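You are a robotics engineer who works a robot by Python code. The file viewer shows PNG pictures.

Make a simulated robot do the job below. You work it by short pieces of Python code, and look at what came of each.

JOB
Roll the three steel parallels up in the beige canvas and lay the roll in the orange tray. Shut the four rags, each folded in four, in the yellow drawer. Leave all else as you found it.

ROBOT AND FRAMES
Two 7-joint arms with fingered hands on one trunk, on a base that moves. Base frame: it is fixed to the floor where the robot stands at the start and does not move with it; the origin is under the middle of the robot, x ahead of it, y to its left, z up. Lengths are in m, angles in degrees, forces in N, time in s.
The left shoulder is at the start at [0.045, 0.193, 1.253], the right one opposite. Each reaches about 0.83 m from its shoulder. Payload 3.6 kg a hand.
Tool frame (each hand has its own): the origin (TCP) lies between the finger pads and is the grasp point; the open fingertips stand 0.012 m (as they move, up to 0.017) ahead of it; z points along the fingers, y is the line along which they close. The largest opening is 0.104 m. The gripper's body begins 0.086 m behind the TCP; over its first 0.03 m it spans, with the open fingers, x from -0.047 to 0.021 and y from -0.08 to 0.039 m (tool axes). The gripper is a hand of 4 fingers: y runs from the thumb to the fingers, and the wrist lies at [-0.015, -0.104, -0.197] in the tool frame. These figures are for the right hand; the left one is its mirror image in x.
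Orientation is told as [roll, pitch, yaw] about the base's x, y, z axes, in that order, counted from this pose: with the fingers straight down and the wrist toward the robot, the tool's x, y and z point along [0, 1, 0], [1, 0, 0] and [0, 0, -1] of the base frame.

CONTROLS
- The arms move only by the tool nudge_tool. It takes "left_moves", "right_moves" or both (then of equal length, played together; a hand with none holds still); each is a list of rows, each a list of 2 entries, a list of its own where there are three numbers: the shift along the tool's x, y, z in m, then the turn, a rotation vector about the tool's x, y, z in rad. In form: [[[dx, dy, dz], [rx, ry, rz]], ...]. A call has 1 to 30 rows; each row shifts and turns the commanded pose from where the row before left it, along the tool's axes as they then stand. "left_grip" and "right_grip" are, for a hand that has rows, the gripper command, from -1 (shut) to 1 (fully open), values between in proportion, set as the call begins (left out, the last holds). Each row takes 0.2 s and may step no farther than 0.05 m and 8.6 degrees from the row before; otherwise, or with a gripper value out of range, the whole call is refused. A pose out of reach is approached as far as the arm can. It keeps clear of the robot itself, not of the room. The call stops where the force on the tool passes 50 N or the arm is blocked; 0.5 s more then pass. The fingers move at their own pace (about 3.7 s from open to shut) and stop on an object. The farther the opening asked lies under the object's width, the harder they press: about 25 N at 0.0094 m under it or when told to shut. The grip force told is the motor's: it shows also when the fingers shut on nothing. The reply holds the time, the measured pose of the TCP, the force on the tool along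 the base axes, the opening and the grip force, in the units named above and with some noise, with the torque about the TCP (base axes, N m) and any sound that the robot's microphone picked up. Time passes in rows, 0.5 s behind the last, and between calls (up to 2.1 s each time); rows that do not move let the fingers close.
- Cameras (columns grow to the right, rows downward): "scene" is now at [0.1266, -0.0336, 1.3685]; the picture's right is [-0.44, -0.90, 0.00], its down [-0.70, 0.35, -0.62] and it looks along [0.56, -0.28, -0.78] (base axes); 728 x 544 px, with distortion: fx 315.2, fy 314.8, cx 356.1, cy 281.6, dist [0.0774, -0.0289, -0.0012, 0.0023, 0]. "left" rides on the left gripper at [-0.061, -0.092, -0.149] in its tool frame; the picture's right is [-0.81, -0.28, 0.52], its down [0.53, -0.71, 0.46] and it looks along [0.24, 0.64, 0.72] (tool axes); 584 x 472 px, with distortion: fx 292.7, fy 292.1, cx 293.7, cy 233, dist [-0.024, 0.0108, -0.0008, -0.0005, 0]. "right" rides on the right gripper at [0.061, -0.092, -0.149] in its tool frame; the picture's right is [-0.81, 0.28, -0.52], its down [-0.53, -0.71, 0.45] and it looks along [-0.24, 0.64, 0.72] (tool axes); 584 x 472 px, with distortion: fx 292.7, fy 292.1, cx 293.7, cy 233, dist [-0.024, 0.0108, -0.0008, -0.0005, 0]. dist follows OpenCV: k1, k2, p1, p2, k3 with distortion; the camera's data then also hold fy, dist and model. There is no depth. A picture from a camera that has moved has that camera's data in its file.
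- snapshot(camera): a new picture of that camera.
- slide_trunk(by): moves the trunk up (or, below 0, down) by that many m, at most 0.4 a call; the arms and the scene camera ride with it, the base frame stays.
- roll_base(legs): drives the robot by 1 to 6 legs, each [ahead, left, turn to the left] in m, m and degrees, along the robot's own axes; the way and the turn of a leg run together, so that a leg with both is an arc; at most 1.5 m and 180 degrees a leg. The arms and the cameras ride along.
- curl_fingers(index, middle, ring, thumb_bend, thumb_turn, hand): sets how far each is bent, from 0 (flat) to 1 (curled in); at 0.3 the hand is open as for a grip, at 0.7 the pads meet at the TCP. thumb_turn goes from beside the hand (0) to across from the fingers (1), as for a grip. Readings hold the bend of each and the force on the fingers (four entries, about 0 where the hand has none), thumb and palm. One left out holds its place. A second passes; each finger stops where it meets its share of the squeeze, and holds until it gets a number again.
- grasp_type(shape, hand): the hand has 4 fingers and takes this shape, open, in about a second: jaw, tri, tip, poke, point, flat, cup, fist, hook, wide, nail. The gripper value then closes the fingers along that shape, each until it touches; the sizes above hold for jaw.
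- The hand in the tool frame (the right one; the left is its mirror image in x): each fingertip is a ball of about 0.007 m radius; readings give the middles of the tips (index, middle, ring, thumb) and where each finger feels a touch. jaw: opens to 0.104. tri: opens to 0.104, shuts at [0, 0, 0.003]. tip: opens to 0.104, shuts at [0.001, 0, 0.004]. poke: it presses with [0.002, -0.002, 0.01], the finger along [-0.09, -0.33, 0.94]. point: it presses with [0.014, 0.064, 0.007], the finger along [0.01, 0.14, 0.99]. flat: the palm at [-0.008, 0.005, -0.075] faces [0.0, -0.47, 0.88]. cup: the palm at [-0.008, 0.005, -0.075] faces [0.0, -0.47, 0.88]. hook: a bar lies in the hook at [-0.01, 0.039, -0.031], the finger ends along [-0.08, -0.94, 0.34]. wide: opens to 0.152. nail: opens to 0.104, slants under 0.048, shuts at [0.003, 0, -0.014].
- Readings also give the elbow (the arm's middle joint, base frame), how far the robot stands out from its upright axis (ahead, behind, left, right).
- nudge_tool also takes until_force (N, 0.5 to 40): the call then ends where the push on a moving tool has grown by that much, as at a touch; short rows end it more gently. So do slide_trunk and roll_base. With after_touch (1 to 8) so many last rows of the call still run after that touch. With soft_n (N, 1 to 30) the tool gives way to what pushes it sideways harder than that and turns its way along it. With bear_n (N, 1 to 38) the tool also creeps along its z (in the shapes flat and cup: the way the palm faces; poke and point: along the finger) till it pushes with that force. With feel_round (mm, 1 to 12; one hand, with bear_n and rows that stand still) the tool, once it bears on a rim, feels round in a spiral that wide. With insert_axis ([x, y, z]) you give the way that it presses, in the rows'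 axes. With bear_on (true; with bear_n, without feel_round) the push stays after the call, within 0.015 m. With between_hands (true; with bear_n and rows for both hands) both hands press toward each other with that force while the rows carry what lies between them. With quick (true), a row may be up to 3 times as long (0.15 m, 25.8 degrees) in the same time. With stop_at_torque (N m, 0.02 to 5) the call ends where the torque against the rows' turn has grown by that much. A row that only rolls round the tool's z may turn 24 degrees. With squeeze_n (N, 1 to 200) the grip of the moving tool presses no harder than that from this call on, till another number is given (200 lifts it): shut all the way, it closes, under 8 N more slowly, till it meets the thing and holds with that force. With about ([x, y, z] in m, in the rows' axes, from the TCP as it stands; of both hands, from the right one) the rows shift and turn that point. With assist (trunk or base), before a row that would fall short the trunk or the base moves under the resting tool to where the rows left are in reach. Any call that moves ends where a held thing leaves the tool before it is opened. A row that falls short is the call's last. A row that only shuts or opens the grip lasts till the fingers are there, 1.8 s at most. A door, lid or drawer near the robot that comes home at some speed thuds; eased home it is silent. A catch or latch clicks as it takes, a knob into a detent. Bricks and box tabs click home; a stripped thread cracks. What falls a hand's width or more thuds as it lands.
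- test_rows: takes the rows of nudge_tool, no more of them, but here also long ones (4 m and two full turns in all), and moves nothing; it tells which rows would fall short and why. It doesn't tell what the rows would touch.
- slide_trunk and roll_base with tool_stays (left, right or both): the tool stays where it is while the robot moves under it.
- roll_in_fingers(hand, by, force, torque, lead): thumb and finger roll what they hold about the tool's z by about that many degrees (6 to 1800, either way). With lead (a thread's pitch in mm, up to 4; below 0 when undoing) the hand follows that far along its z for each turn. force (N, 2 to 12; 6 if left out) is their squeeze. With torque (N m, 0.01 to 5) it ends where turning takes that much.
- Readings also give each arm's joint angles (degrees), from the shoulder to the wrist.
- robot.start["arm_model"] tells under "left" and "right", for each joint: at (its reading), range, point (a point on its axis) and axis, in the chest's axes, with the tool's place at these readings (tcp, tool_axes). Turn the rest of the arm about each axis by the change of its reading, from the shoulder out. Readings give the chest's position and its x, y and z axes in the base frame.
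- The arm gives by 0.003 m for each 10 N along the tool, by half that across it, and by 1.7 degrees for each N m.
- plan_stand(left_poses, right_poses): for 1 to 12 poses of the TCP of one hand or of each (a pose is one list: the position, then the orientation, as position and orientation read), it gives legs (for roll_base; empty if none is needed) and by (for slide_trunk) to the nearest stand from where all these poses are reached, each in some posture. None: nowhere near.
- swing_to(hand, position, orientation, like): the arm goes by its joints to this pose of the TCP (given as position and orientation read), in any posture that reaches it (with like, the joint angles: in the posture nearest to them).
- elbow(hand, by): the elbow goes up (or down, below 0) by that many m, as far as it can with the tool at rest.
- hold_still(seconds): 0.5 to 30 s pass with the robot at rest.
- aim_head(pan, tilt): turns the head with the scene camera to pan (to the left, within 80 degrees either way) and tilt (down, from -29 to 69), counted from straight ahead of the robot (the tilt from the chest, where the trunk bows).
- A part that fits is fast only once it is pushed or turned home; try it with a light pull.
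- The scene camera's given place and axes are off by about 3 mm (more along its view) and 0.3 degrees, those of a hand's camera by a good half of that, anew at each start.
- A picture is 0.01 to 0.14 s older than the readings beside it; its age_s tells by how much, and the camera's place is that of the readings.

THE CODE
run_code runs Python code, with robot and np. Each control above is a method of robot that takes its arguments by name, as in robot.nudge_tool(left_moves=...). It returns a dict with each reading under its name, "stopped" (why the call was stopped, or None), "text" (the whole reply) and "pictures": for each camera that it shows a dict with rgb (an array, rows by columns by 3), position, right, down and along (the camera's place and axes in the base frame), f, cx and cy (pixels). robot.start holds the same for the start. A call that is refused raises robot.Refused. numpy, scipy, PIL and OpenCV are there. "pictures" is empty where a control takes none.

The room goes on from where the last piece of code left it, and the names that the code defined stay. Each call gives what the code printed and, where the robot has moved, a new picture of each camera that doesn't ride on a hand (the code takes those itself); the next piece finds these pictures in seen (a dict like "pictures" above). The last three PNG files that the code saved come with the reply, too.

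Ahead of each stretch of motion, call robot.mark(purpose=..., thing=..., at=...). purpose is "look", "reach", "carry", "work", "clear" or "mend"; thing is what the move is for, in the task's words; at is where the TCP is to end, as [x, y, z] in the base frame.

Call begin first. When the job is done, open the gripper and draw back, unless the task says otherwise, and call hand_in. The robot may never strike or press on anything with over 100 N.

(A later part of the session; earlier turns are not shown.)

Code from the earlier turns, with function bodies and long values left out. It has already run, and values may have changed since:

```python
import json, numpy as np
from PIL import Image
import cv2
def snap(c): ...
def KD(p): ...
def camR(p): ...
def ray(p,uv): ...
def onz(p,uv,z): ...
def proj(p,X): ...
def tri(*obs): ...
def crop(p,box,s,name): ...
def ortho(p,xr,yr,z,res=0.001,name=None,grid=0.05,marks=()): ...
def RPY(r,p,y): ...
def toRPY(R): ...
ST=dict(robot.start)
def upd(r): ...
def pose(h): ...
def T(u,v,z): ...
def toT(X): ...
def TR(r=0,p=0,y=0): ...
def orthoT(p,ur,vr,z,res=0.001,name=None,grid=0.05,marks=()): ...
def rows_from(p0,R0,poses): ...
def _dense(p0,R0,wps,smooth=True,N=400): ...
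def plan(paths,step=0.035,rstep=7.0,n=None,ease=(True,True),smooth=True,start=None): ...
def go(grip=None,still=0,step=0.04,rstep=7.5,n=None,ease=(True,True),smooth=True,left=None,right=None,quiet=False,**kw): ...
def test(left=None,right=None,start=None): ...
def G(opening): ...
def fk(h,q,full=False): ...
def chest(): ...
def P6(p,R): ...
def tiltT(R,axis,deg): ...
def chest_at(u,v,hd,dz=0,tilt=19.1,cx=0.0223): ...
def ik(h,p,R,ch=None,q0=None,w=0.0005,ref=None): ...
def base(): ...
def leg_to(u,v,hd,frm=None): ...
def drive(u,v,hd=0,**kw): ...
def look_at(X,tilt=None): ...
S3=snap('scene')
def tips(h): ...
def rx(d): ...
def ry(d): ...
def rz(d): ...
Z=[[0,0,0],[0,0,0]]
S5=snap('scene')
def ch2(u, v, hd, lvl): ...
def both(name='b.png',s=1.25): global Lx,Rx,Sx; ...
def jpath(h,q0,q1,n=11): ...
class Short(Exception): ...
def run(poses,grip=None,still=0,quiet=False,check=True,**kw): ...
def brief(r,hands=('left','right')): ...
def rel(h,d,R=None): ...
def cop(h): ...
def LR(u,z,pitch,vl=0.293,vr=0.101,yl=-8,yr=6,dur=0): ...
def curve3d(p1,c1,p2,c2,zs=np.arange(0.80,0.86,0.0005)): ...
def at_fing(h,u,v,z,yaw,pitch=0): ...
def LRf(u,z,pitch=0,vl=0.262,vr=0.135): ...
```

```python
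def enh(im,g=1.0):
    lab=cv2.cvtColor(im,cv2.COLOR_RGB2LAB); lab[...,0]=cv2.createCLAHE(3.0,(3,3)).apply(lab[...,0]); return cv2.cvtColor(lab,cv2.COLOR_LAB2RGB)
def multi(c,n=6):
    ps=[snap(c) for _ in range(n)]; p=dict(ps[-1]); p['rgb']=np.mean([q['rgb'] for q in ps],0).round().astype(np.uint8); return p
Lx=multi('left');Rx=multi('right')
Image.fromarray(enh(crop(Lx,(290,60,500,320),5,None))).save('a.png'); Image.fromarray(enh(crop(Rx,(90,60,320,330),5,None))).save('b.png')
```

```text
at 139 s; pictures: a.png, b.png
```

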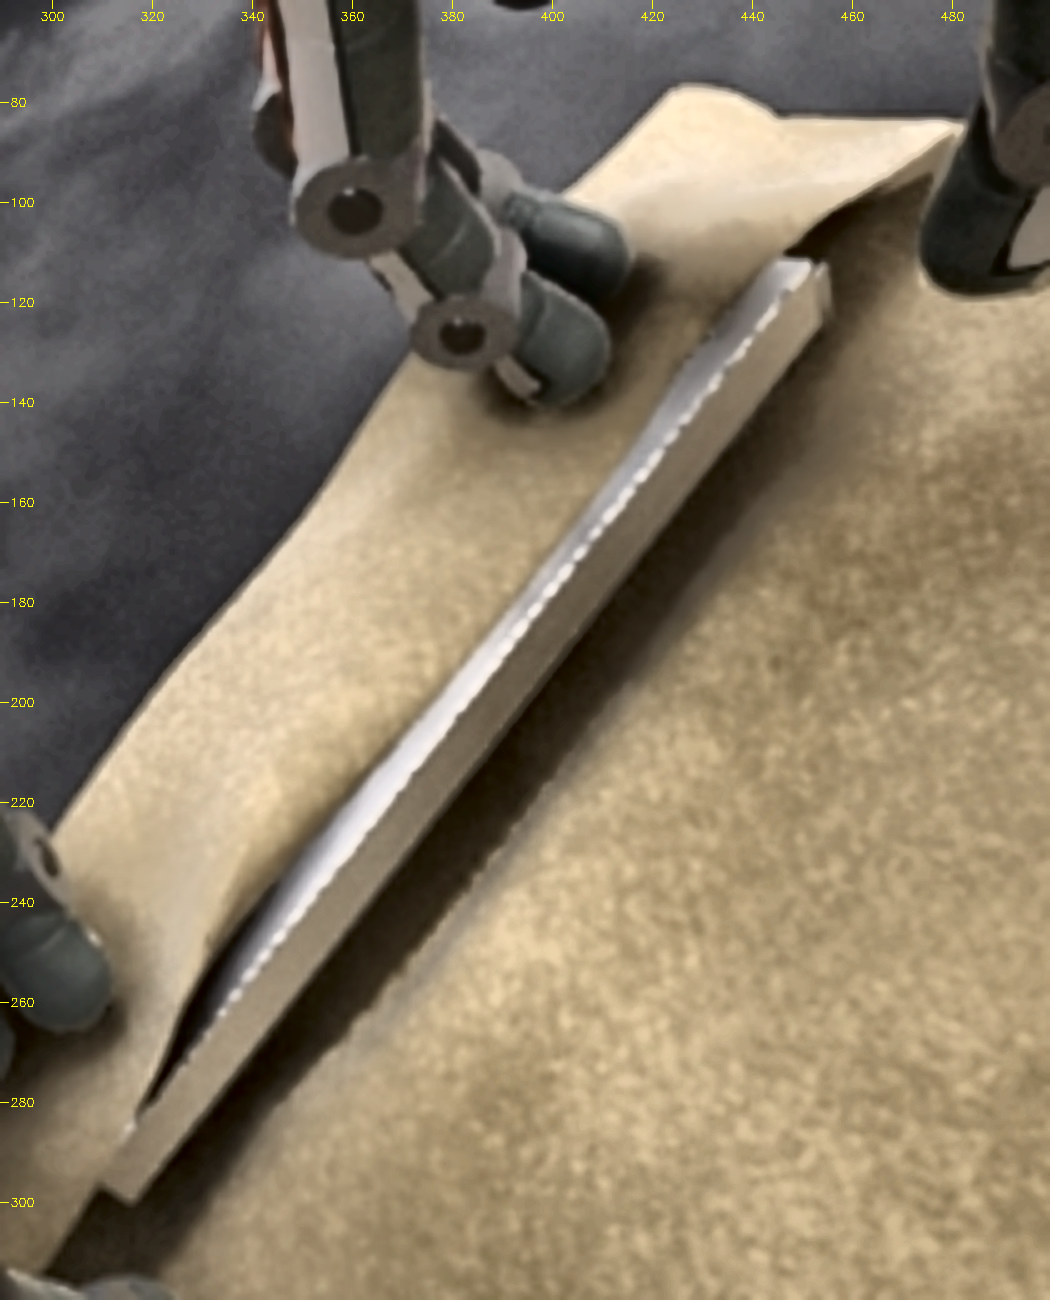

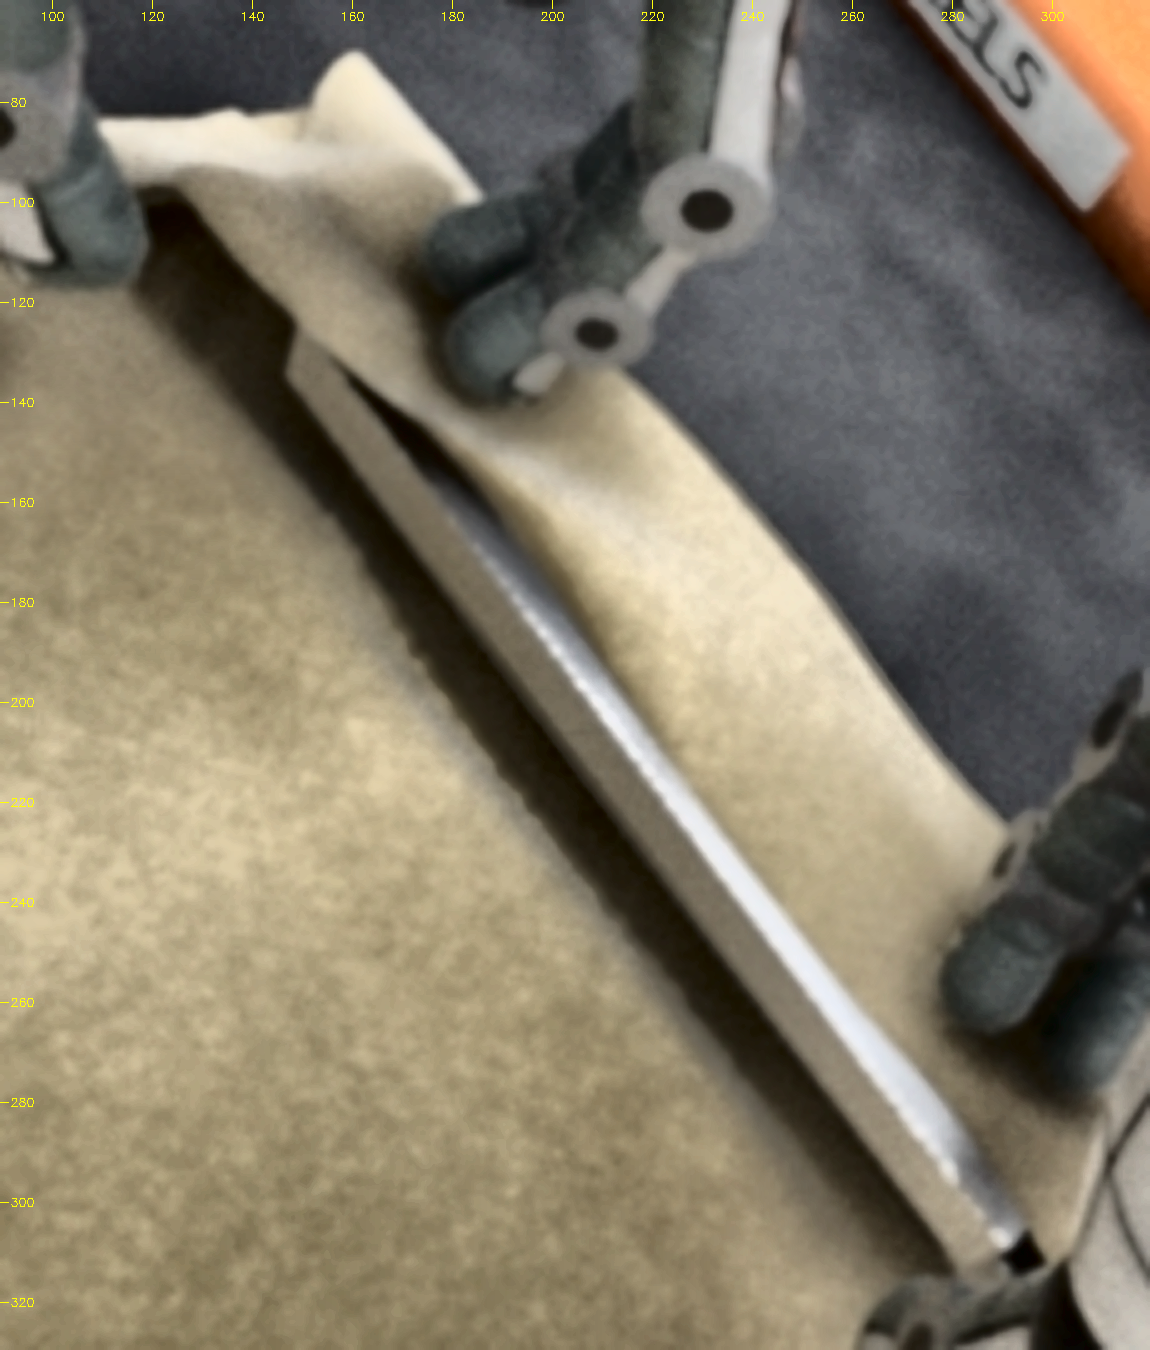

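```python
r=go(left=[rel('left',(-0.014,0,-0.0002))],right=[rel('right',(-0.014,0,0.0))],n=4,until_force=3)
Lx=multi('left');Rx=multi('right');Sx=multi('scene')
Image.fromarray(enh(crop(Lx,(270,60,500,340),4,None))).save('a.png'); Image.fromarray(enh(crop(Rx,(90,60,330,340),4,None))).save('b.png')
Image.fromarray(enh(crop(Sx,(260,240,420,310),8,None))).save('c.png')
```

```text
t=140.3 stopped=None
 left: T[0.1796 0.2718 0.8371] rpyT[ -0.3  -0.1 -25.3] F[0.6, -0.1, 1.8] open 0.0365 gf 0.0 ff [0.0, 0.0, 0.0, 0.0, 0.1, 0.0] q[74, 47, -95, 121, 18, -58, 68]
 right: T[0.1796 0.1239 0.8371] rpyT[-0.3  0.1 24.7] F[0.5, 0.2, 1.7] open 0.0358 gf 0.0 ff [0.0, 0.0, 0.0, 0.1, 0.0, 0.0] q[49, 44, -66, 121, 18, -65, 48]
at 140 s; pictures: scene, a.png, b.png, c.png
```

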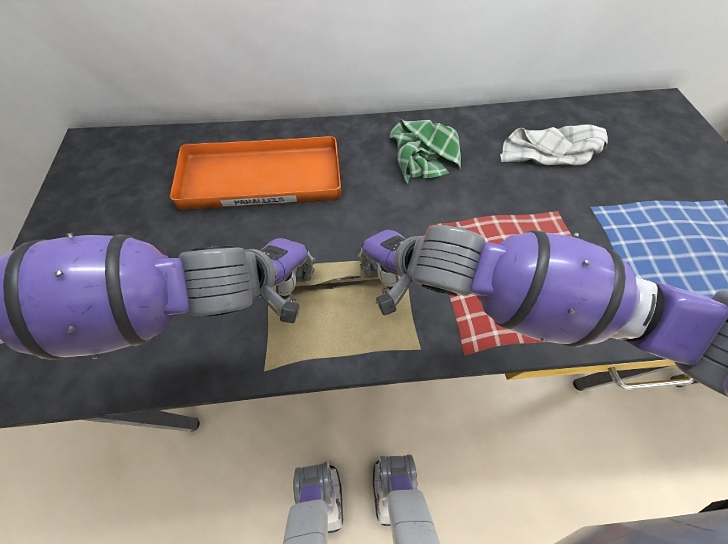

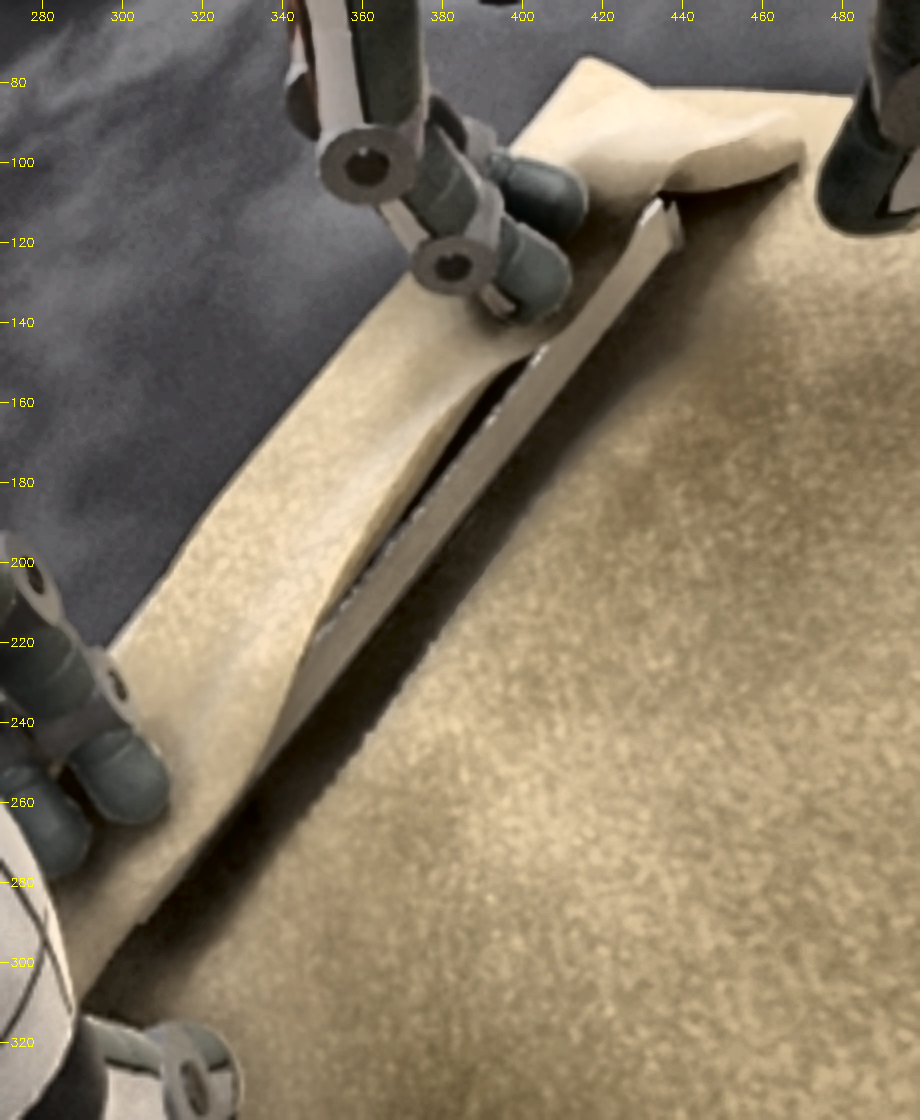

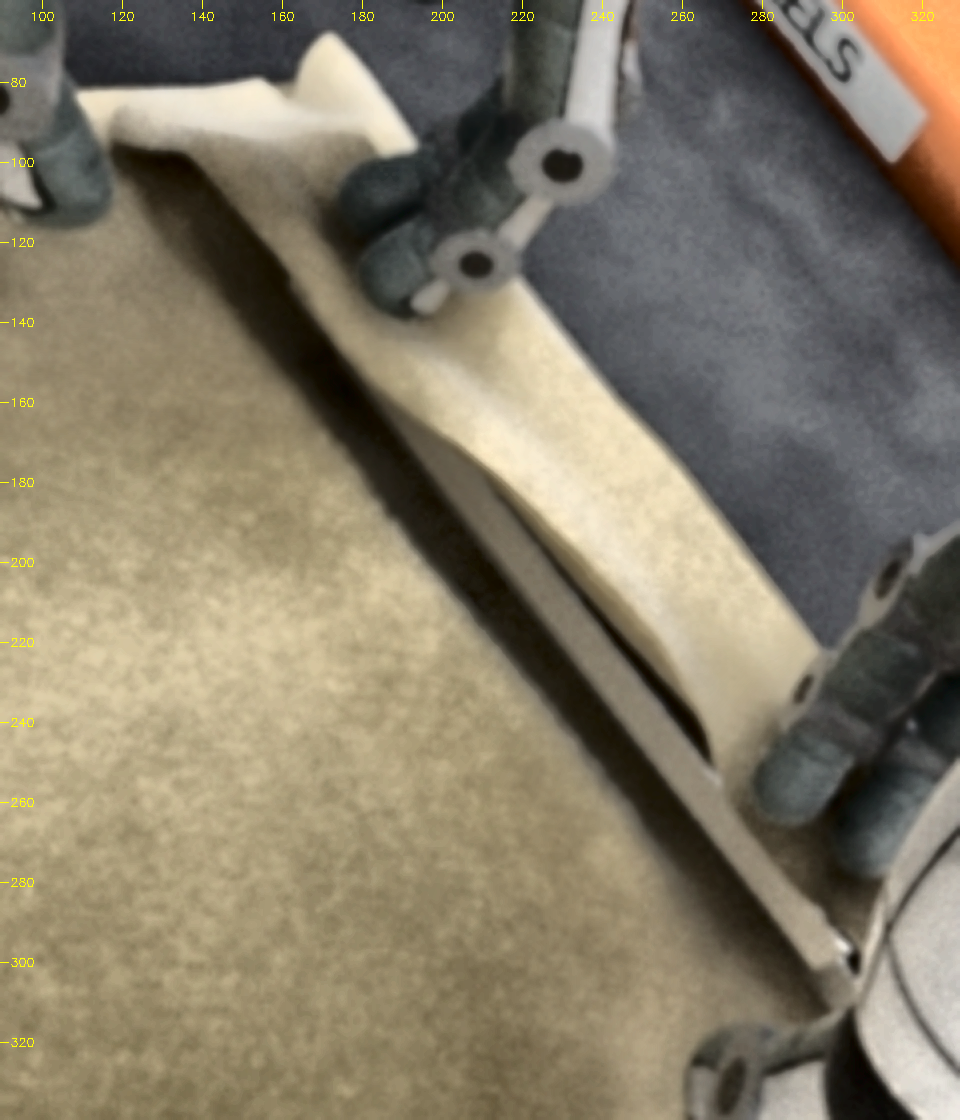

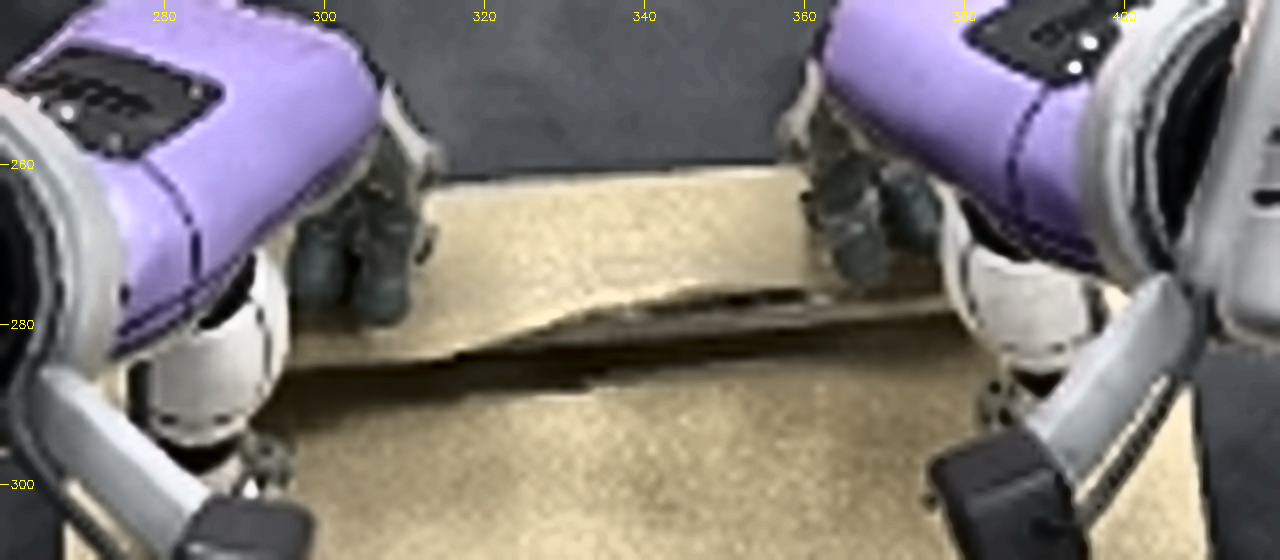

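```python
robot.mark(purpose='reach',thing='near edge of the beige canvas',at=T(0.082,0.295,0.812).tolist())
RL=TR(0,0,-8)@rx(-0.3); RR=TR(0,0,8)@rx(-0.3)
pl=T(0.082,0.295,0.8122); pr=T(0.090,0.103,0.8122)
r=go(left=[rel('left',(-0.002,0,0.016)),(T(0.11,0.29,0.85),TR(0,0,-14)),(pl+[0,0,0.010],RL)],right=[rel('right',(-0.002,0,0.016)),(T(0.115,0.108,0.85),TR(0,0,14)),(pr+[0,0,0.010],RR)],step=0.025)
tq0={h:np.array(ST[h+'_wrist_torque']) for h in('left','right')}; print(tq0)
both()
orthoT(Lx,(0.0,0.27),(0.1,0.37),0.801,res=0.0005,name='a.png',grid=0.02,marks=toT(tips('left')))
orthoT(Rx,(0.0,0.27),(0.03,0.3),0.801,res=0.0005,name='c.png',grid=0.02,marks=toT(tips('right')))
```

```text
t=142.2 stopped=None
 left: T[0.0812 0.2948 0.8219] rpyT[ 0.1 -0.1 -8. ] F[-0.2, 0.2, 0.0] open 0.0363 gf 0.1 ff [0.1, 0.1, 0.0, 0.0, 0.0, 0.0] q[61, 49, -99, 135, -3, -81, 90]
 right: T[0.0898 0.1026 0.8222] rpyT[ 0.2 -0.3  8.2] F[0.3, 0.0, -0.1] open 0.0358 gf 0.1 ff [0.0, 0.0, 0.1, 0.0, 0.0, 0.0] q[33, 47, -67, 134, -4, -78, 68]
{'left': array([-0.03, -0.02,  0.01]), 'right': array([0.  , 0.05, 0.  ])}
at 142 s; pictures: scene, b.png, a.png, c.png
```

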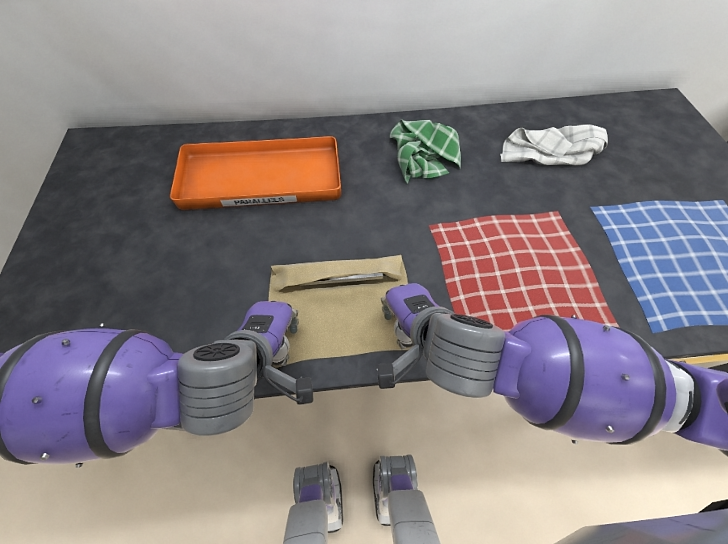

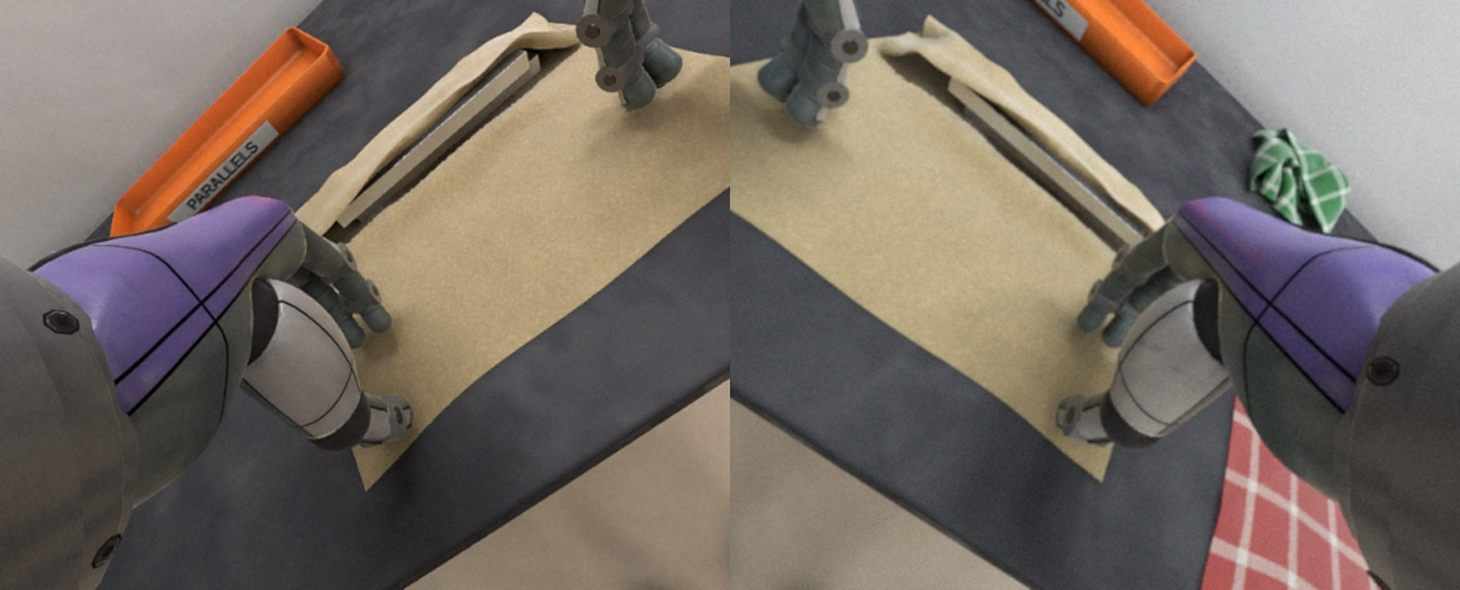

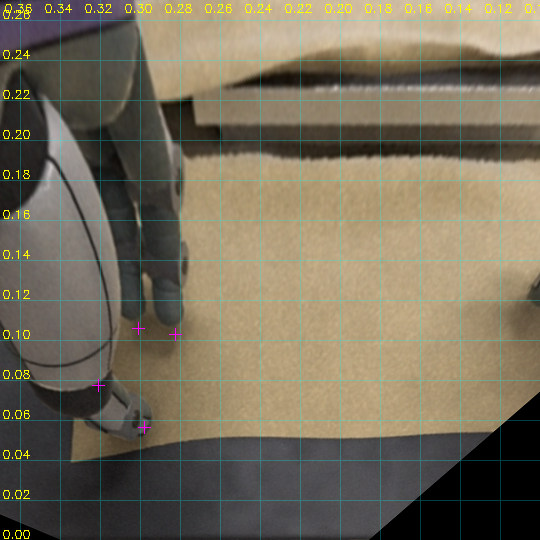

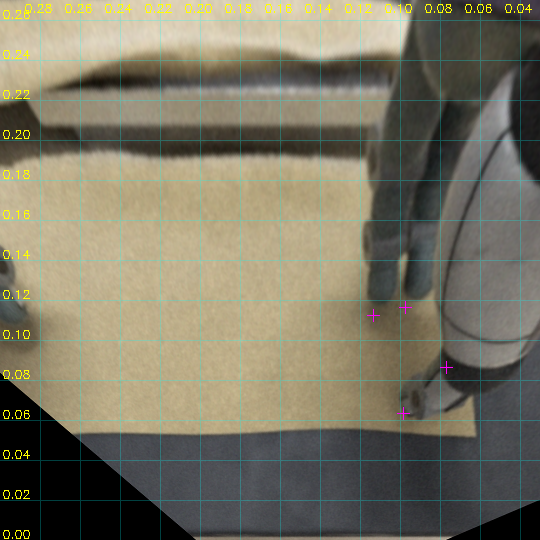

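```python
def cop(h):
    tq=np.array(ST[h+'_wrist_torque'])-tq0[h]; F=np.array(ST.get(h+'_force')); p,R=pose(h); t=R.T@tq; f=R.T@F
    return float(round((t[0]+0.012*f[1])/f[2],4)), float(round(-(t[1]-0.012*f[0])/f[2],4)), float(round(f[2],1))
def pinch(hands,shift={},bear=6,sq=8,nrow=6,lim=0.016,level=True):
    r=upd(robot.nudge_tool(**{h+'_moves':[Z]*3 for h in hands},bear_n=bear)); c={h:cop(h) for h in hands}; print('cop',c,[toT(ST[h+'_position']).round(4) for h in hands])
    for it in range(2):
        if not level or all(abs(c[h][0])<lim and c[h][2]<-3 for h in hands): break
        r=upd(robot.nudge_tool(**{h+'_moves':[[[0,0,0],[float(np.radians(-0.35*np.sign(c[h][0])*(abs(c[h][0])>=lim))),0,0]],Z,Z] for h in hands},bear_n=bear)); c={h:cop(h) for h in hands}; print('cop',c)
    a={}
    for h in hands:
        a[h+'_moves']=[[[0,shift.get(h,0)/nrow,0],[0,0,0]]]*nrow+[Z]*2; a[h+'_grip']=-1
    r=upd(robot.nudge_tool(**a,bear_n=bear,squeeze_n=sq)); brief(r,hands)
    for h in hands: print(h,np.array(ST[h+'_fingertips'])[[0,1,3]].tolist())
    return r
r=go(left=[(pl,RL)],right=[(pr,RR)],n=2,quiet=True)
robot.mark(purpose='work',thing='near edge of the beige canvas',at=T(0.092,0.295,0.812).tolist())
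r=pinch(('left','right'),shift={'left':0.010,'right':0.010})
both()
```

```text
cop {'left': (-0.0315, 0.0011, -8.5), 'right': (-0.0139, 0.0038, -7.5)} [array([0.0828, 0.2947, 0.8124]), array([0.0902, 0.1035, 0.8121])]
cop {'left': (-0.0292, -0.0037, -7.3), 'right': (-0.0242, 0.0044, -6.1)}
cop {'left': (-0.0015, -0.0013, -6.6), 'right': (0.0362, -0.0033, -3.3)}
t=148.7 stopped=None
 left: T[0.0934 0.2931 0.8134] rpyT[-0.1  0.2 -8.2] F[0.3, -0.5, 6.1] open 0.0 gf 7.6 ff [0.0, 0.0, 0.0, 0.0, 0.5, 0.0] q[61, 48, -98, 132, -1, -78, 89]
 right: T[0.1006 0.1045 0.8104] rpyT[ 0.1 -0.3  8. ] F[1.7, 0.6, 6.5] open 0.0133 gf 8.1 ff [0.0, 0.0, 0.0, 0.1, 0.0, 0.0] q[33, 45, -66, 130, -4, -76, 68]
left [[-0.0095, 0.0038, 0.0043], [0.0085, 0.0041, 0.005], [0.0001, -0.0077, 0.0039]]
right [[0.0083, 0.0094, 0.0013], [-0.0091, 0.0094, 0.0025], [0.0016, -0.0079, -0.0001]]
at 149 s; pictures: scene, b.png
```

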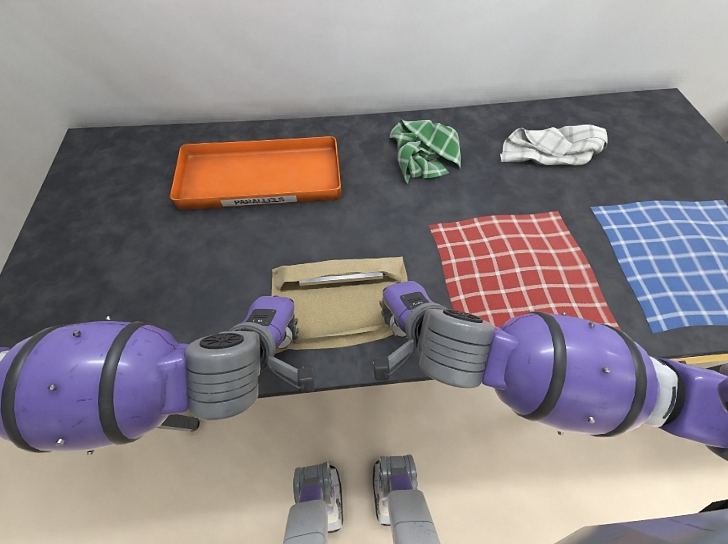

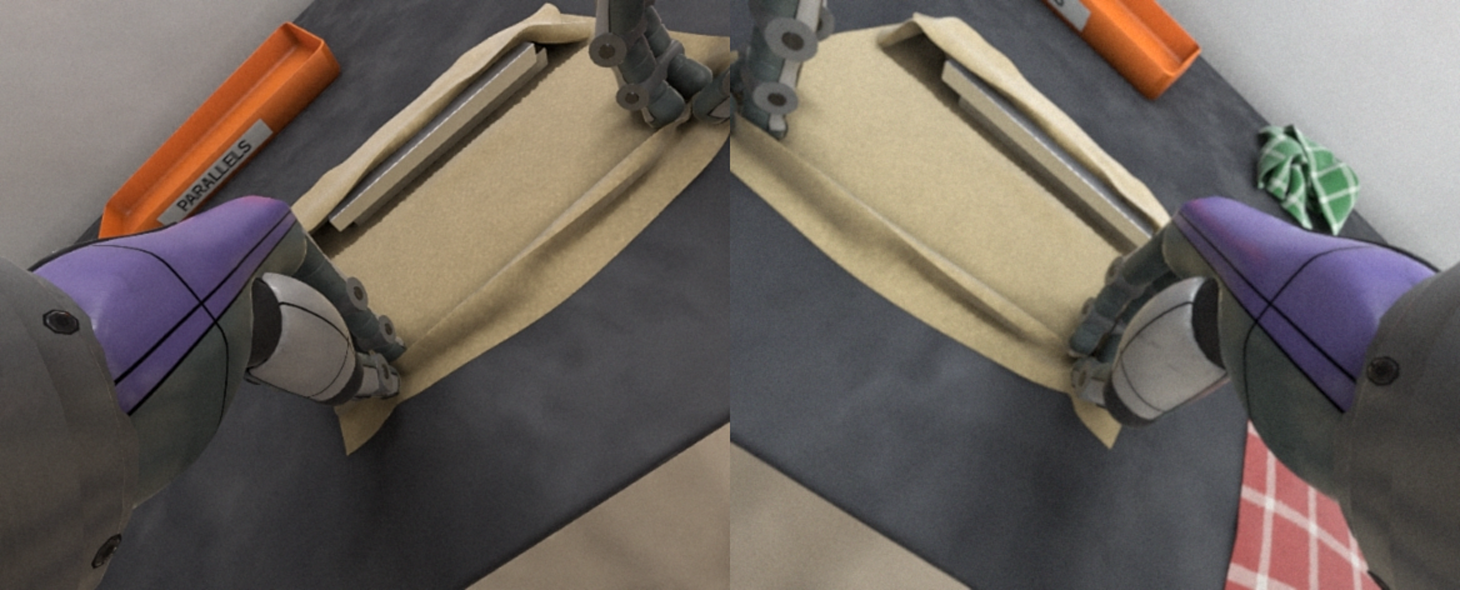

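```python
rows=[[[0,0,-0.002],[0,0,0]],[[0,0,-0.001],[0,0,0]],Z,Z]
r=upd(robot.nudge_tool(left_moves=rows,right_moves=rows,left_grip=-1,right_grip=-1,squeeze_n=11)); brief(r)
for h in('left','right'): print(h,np.array(ST[h+'_fingertips'])[[0,1,3]].tolist())
robot.mark(purpose='work',thing='beige canvas over the parallels',at=T(0.28,0.295,0.816).tolist())
w=[LR(0.112,0.85,0,vl=0.294,vr=0.104,yr=8,dur=0.004)]
r=go(left=[a for a,b in w],right=[b for a,b in w],n=4)
both()
```

```text
t=150.1 stopped=None
 left: T[0.0933 0.2936 0.8141] rpyT[-0.1  0.3 -8.1] F[0.1, -1.9, 1.4] open 0.0 gf 11.4 ff [0.1, 0.0, 0.0, 0.0, 0.0, 0.0] q[61, 48, -98, 132, -1, -79, 89]
 right: T[0.1001 0.1051 0.8119] rpyT[-0.  -0.1  8. ] F[0.8, 1.7, 1.4] open 0.0042 gf 11.0 ff [0.1, 0.0, 0.0, 0.0, 0.1, 0.0] q[33, 45, -66, 130, -4, -77, 68]
left [[-0.0097, 0.0005, 0.0038], [0.0091, 0.0044, 0.0046], [0.0013, -0.0076, 0.004]]
right [[0.0074, 0.0069, 0.0045], [-0.0093, 0.0066, 0.0021], [0.0007, -0.0061, 0.0018]]
t=151.3 stopped=None
 left: T[0.1118 0.2937 0.8503] rpyT[ 0.3  0.  -8. ] F[-0.5, -1.7, 0.0] open 0.0 gf 10.9 ff [0.0, 0.1, 0.1, 0.0, 0.0, 0.0] q[64, 49, -94, 135, 6, -82, 86]
 right: T[0.1165 0.1039 0.8489] rpyT[0. 0. 8.] F[0.4, 2.0, -0.3] open 0.0027 gf 11.0 ff [0.1, 0.0, 0.0, 0.0, 0.0, 0.1] q[37, 45, -63, 134, 2, -82, 65]
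at 151 s; pictures: scene, b.png
```

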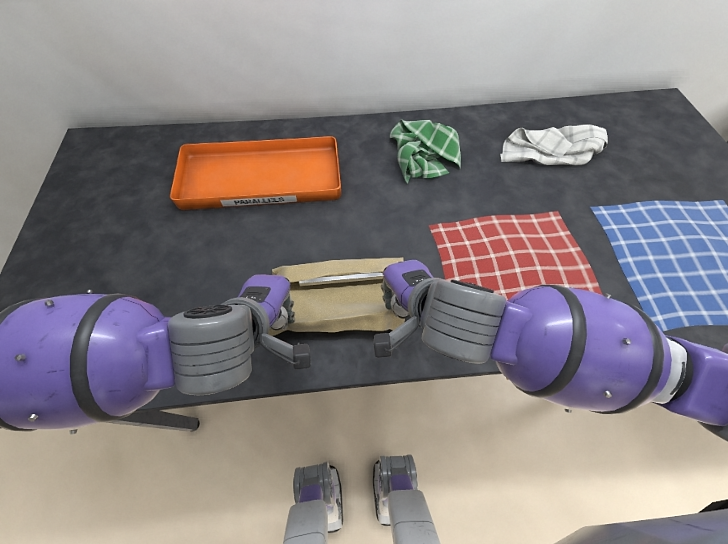

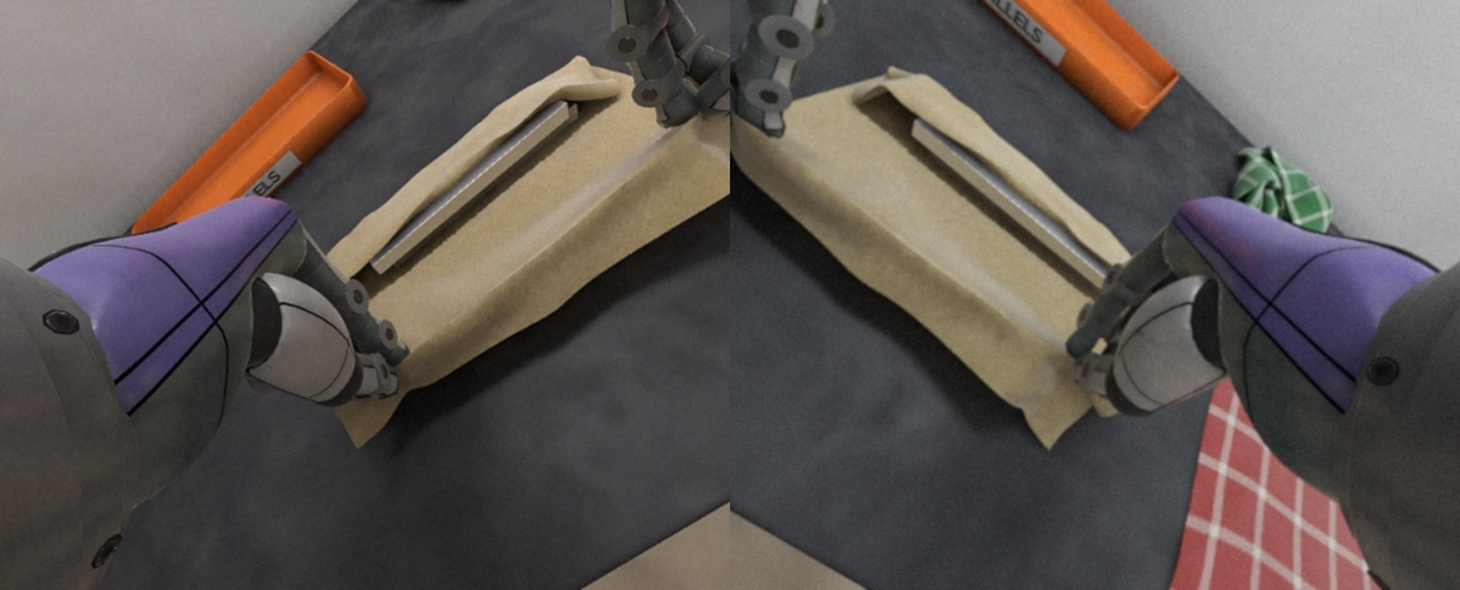

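```python
kw=dict(vl=0.292,vr=0.106,yr=8,dur=0)
w=[LR(0.155,0.885,4,**kw),LR(0.205,0.895,12,**kw),LR(0.252,0.866,22,**kw),LR(0.270,0.828,30,**kw)]
r=go(left=[a for a,b in w],right=[b for a,b in w],step=0.025,rstep=5)
Lx=multi('left',3);Rx=multi('right',3);Sx=multi('scene',3)
Image.fromarray(cv2.resize(np.hstack([Lx['rgb'],Rx['rgb']]),None,fx=1.25,fy=1.25,interpolation=cv2.INTER_CUBIC)).save('b.png')
Image.fromarray(enh(crop(Sx,(260,220,420,310),8,None))).save('c.png')
```

```text
t=153.8 stopped=None
 left: T[0.2699 0.292  0.8278] rpyT[ 0.  30.  -8.1] F[-0.3, -0.1, 0.4] open 0.0 gf 10.9 ff [0.0, 0.1, 0.0, 0.0, 0.0, 0.0] q[82, 27, -84, 78, 62, -73, 45]
 right: T[0.2692 0.1056 0.828 ] rpyT[-0.2 30.3  7.6] F[0.2, 0.4, -0.1] open 0.0001 gf 11.0 ff [0.1, 0.0, 0.0, 0.0, 0.0, 0.0] q[65, 22, -56, 78, 44, -88, 34]
at 154 s; pictures: scene, b.png, c.png
```

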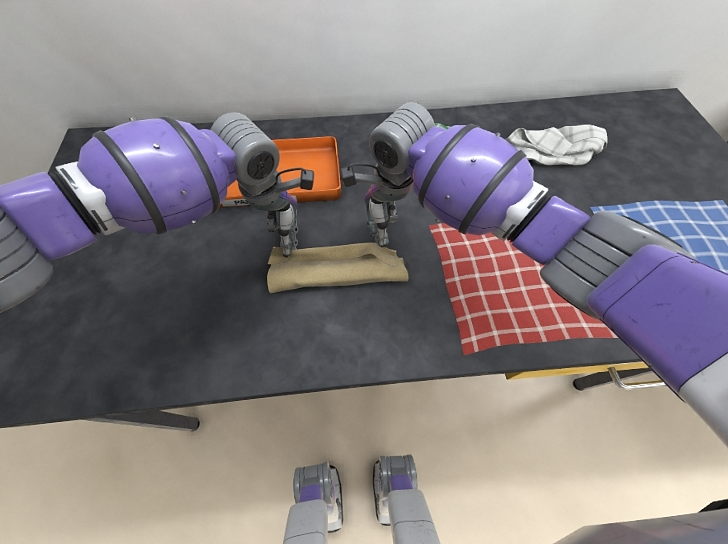

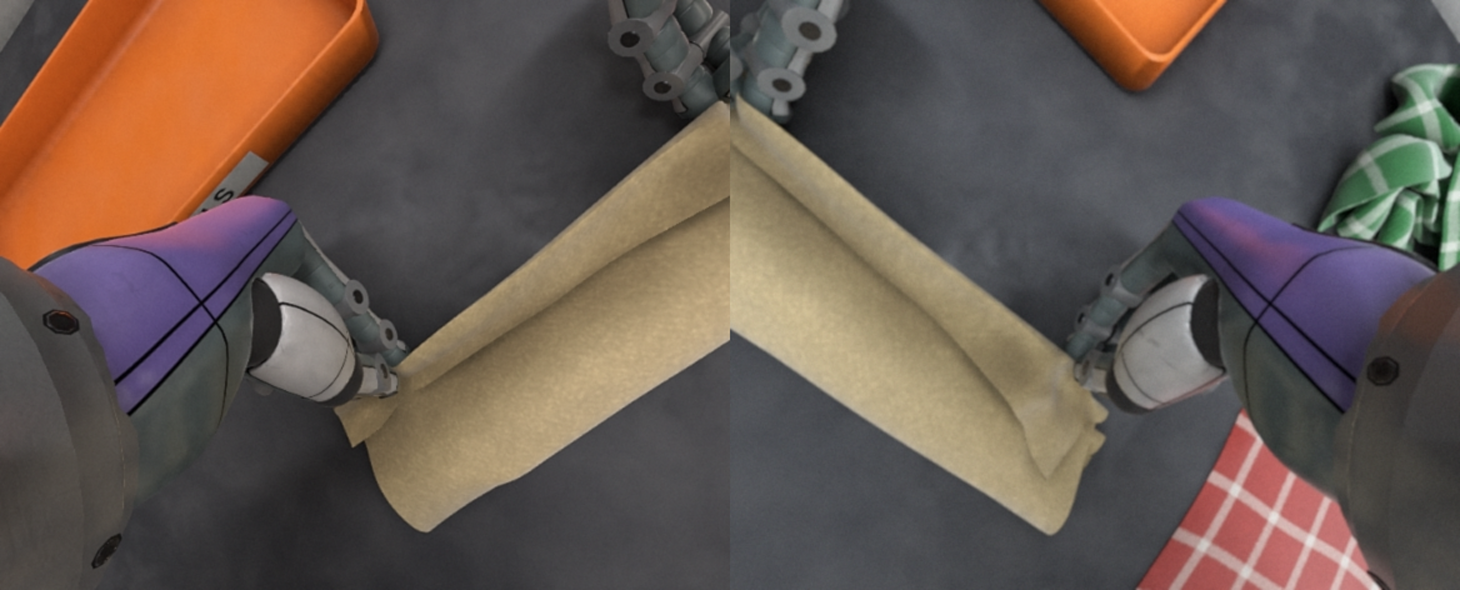

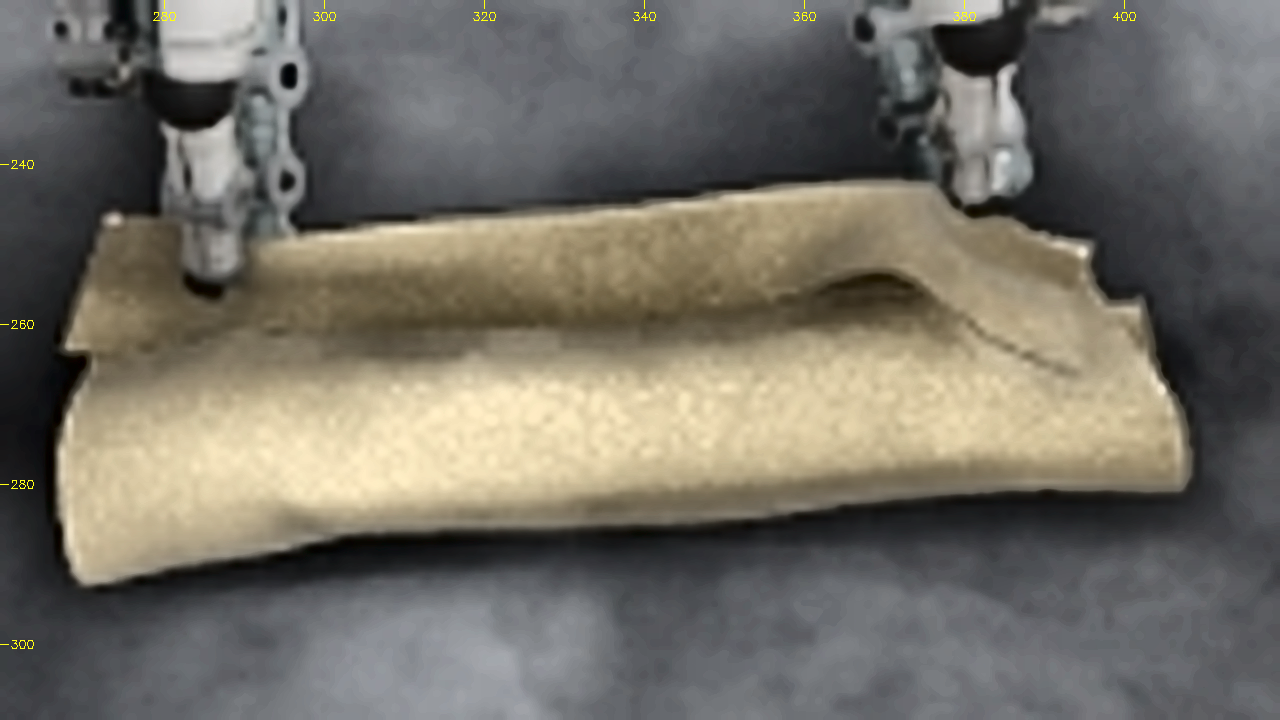

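```python
r=go(left=[(T(0.284,0.292,0.822),TR(0,0,-8)@rx(34))],right=[(T(0.279,0.106,0.822),TR(0,0,8)@rx(34))],n=3)
robot.mark(purpose='clear',thing='beige canvas',at=T(0.29,0.29,0.87).tolist())
r=go(left=[rel('left',(0.012,0,0.008))],right=[rel('right',(0.012,0,0.008))],n=5,grip=G(0.03),quiet=True)
r=go(left=[(T(0.29,0.29,0.868),TR(0,0,-8)@rx(22))],right=[(T(0.29,0.106,0.868),TR(0,0,8)@rx(22))],grip=G(0.06))
Lx=multi('left',3);Rx=multi('right',3);Sx=multi('scene',3)
Image.fromarray(cv2.resize(np.hstack([Lx['rgb'],Rx['rgb']]),None,fx=1.25,fy=1.25,interpolation=cv2.INTER_CUBIC)).save('b.png')
Image.fromarray(enh(orthoT(Sx,(0.14,0.36),(0.03,0.37),0.81,res=0.0003,grid=0.02))).save('c.png')
```

```text
t=154.7 stopped=None
 left: T[0.2836 0.292  0.8212] rpyT[-0.4 34.  -8.2] F[-0.5, -0.6, 0.6] open 0.0 gf 11.3 ff [0.0, 0.0, 0.0, 0.1, 0.0, 0.1] q[82, 22, -83, 67, 66, -74, 38]
 right: T[0.2794 0.1056 0.8215] rpyT[ 0.1 33.9  8.2] F[-0.4, 0.9, 0.1] open 0.0 gf 11.3 ff [0.0, 0.1, 0.0, 0.0, 0.0, 0.0] q[68, 18, -56, 69, 46, -87, 30]
t=157.1 stopped=None
 left: T[0.2905 0.2904 0.8679] rpyT[ 0.4 22.  -7.9] F[0.0, 0.3, 0.0] open 0.0588 gf 0.2 ff [0.0, 0.0, 0.0, 0.1, 0.0, 0.1] q[85, 31, -84, 86, 58, -73, 50]
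 right: T[0.2901 0.106  0.8684] rpyT[ 0.  22.2  8.1] F[0.2, 0.0, -0.2] open 0.0577 gf 0.2 ff [0.0, 0.0, 0.0, 0.0, 0.0, 0.1] q[66, 24, -54, 86, 41, -87, 37]
at 157 s; pictures: scene, b.png, c.png
```

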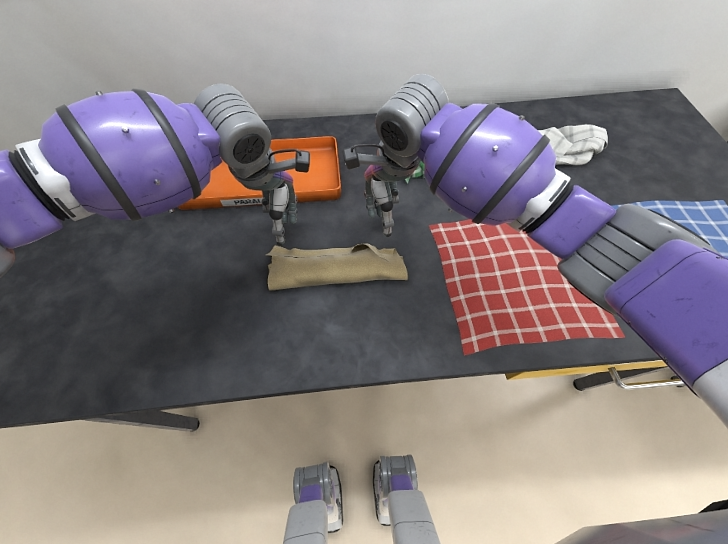

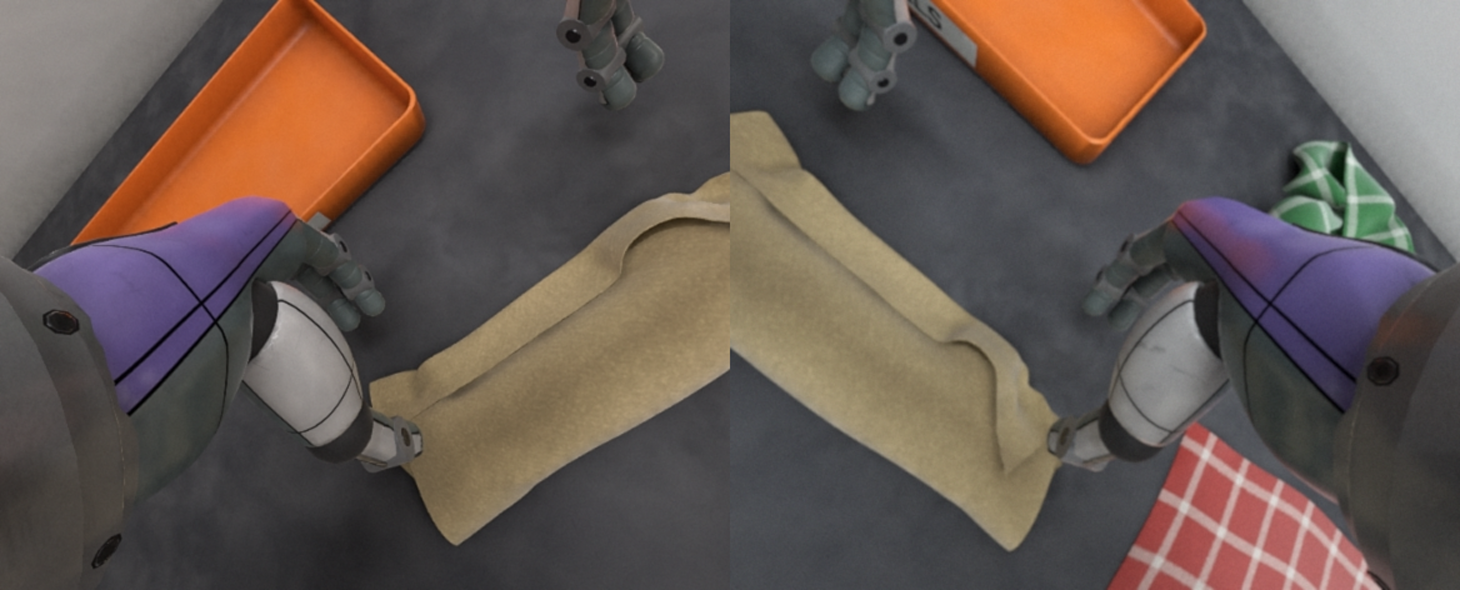

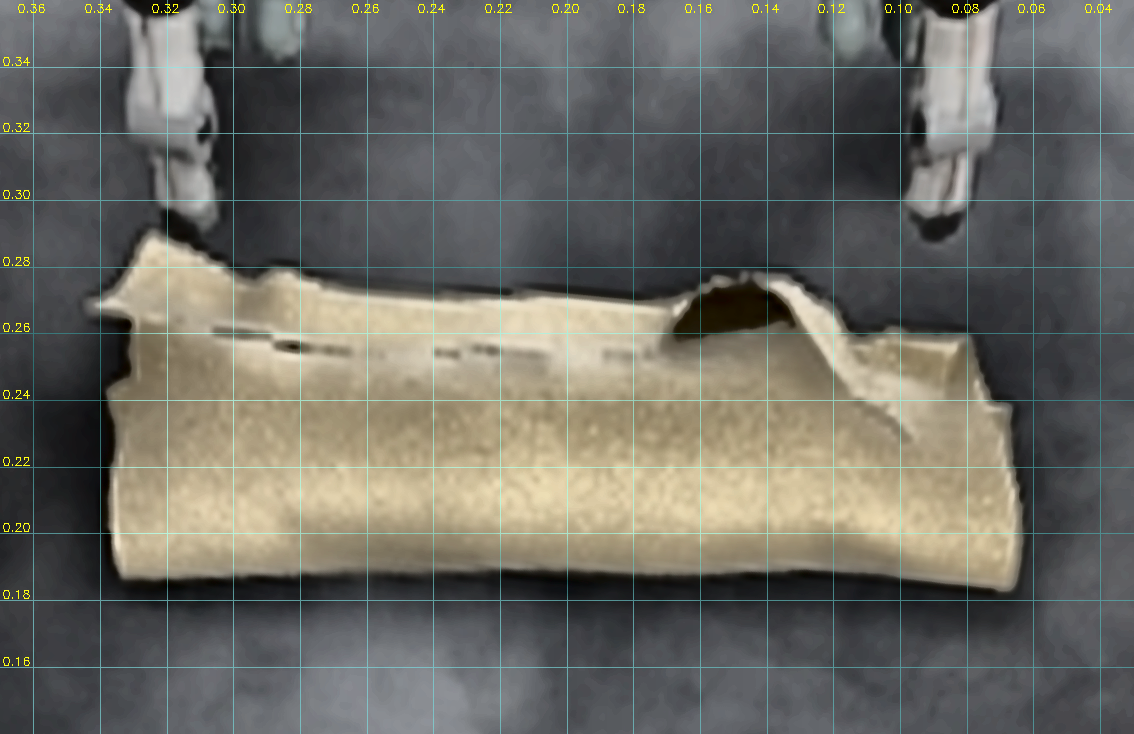

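```python
orthoT(S5,(0.36,0.64),(0.13,0.58),0.836,res=0.0005,name='a.png',grid=0.02)
# rim height by two views
for a,b in[((348.5,230),(336,196)),((510,232.5),(536,199))]:
    X,e=tri((S3,a),(S5,b)); print(toT(X),e)
for u in(0.47,0.49):
  for pt in(0,-8):
    print(u,pt); test(left=[(T(u,0.355,0.90),TR(0,0,0)@rx(pt)),(T(u,0.355,0.818),TR(0,0,0)@rx(pt))])
```

```text
[0.4012 0.5307 0.8379] [0.0012, 0.0012]
[0.4069 0.1801 0.8335] [0.0002, 0.0002]
0.47 0
every row is in reach
0.47 -8
every row is in reach
0.49 0
left hand would fall short: row 2 (row 2: the arm is stretched; short by 0.008 m and 0.0 degrees; the last pose is in reach with the trunk moved by -0.1 m; with assist the robot looks for a place from which the rows are in reach)
0.49 -8
every row is in reach
at 157 s; pictures: scene, a.png
```

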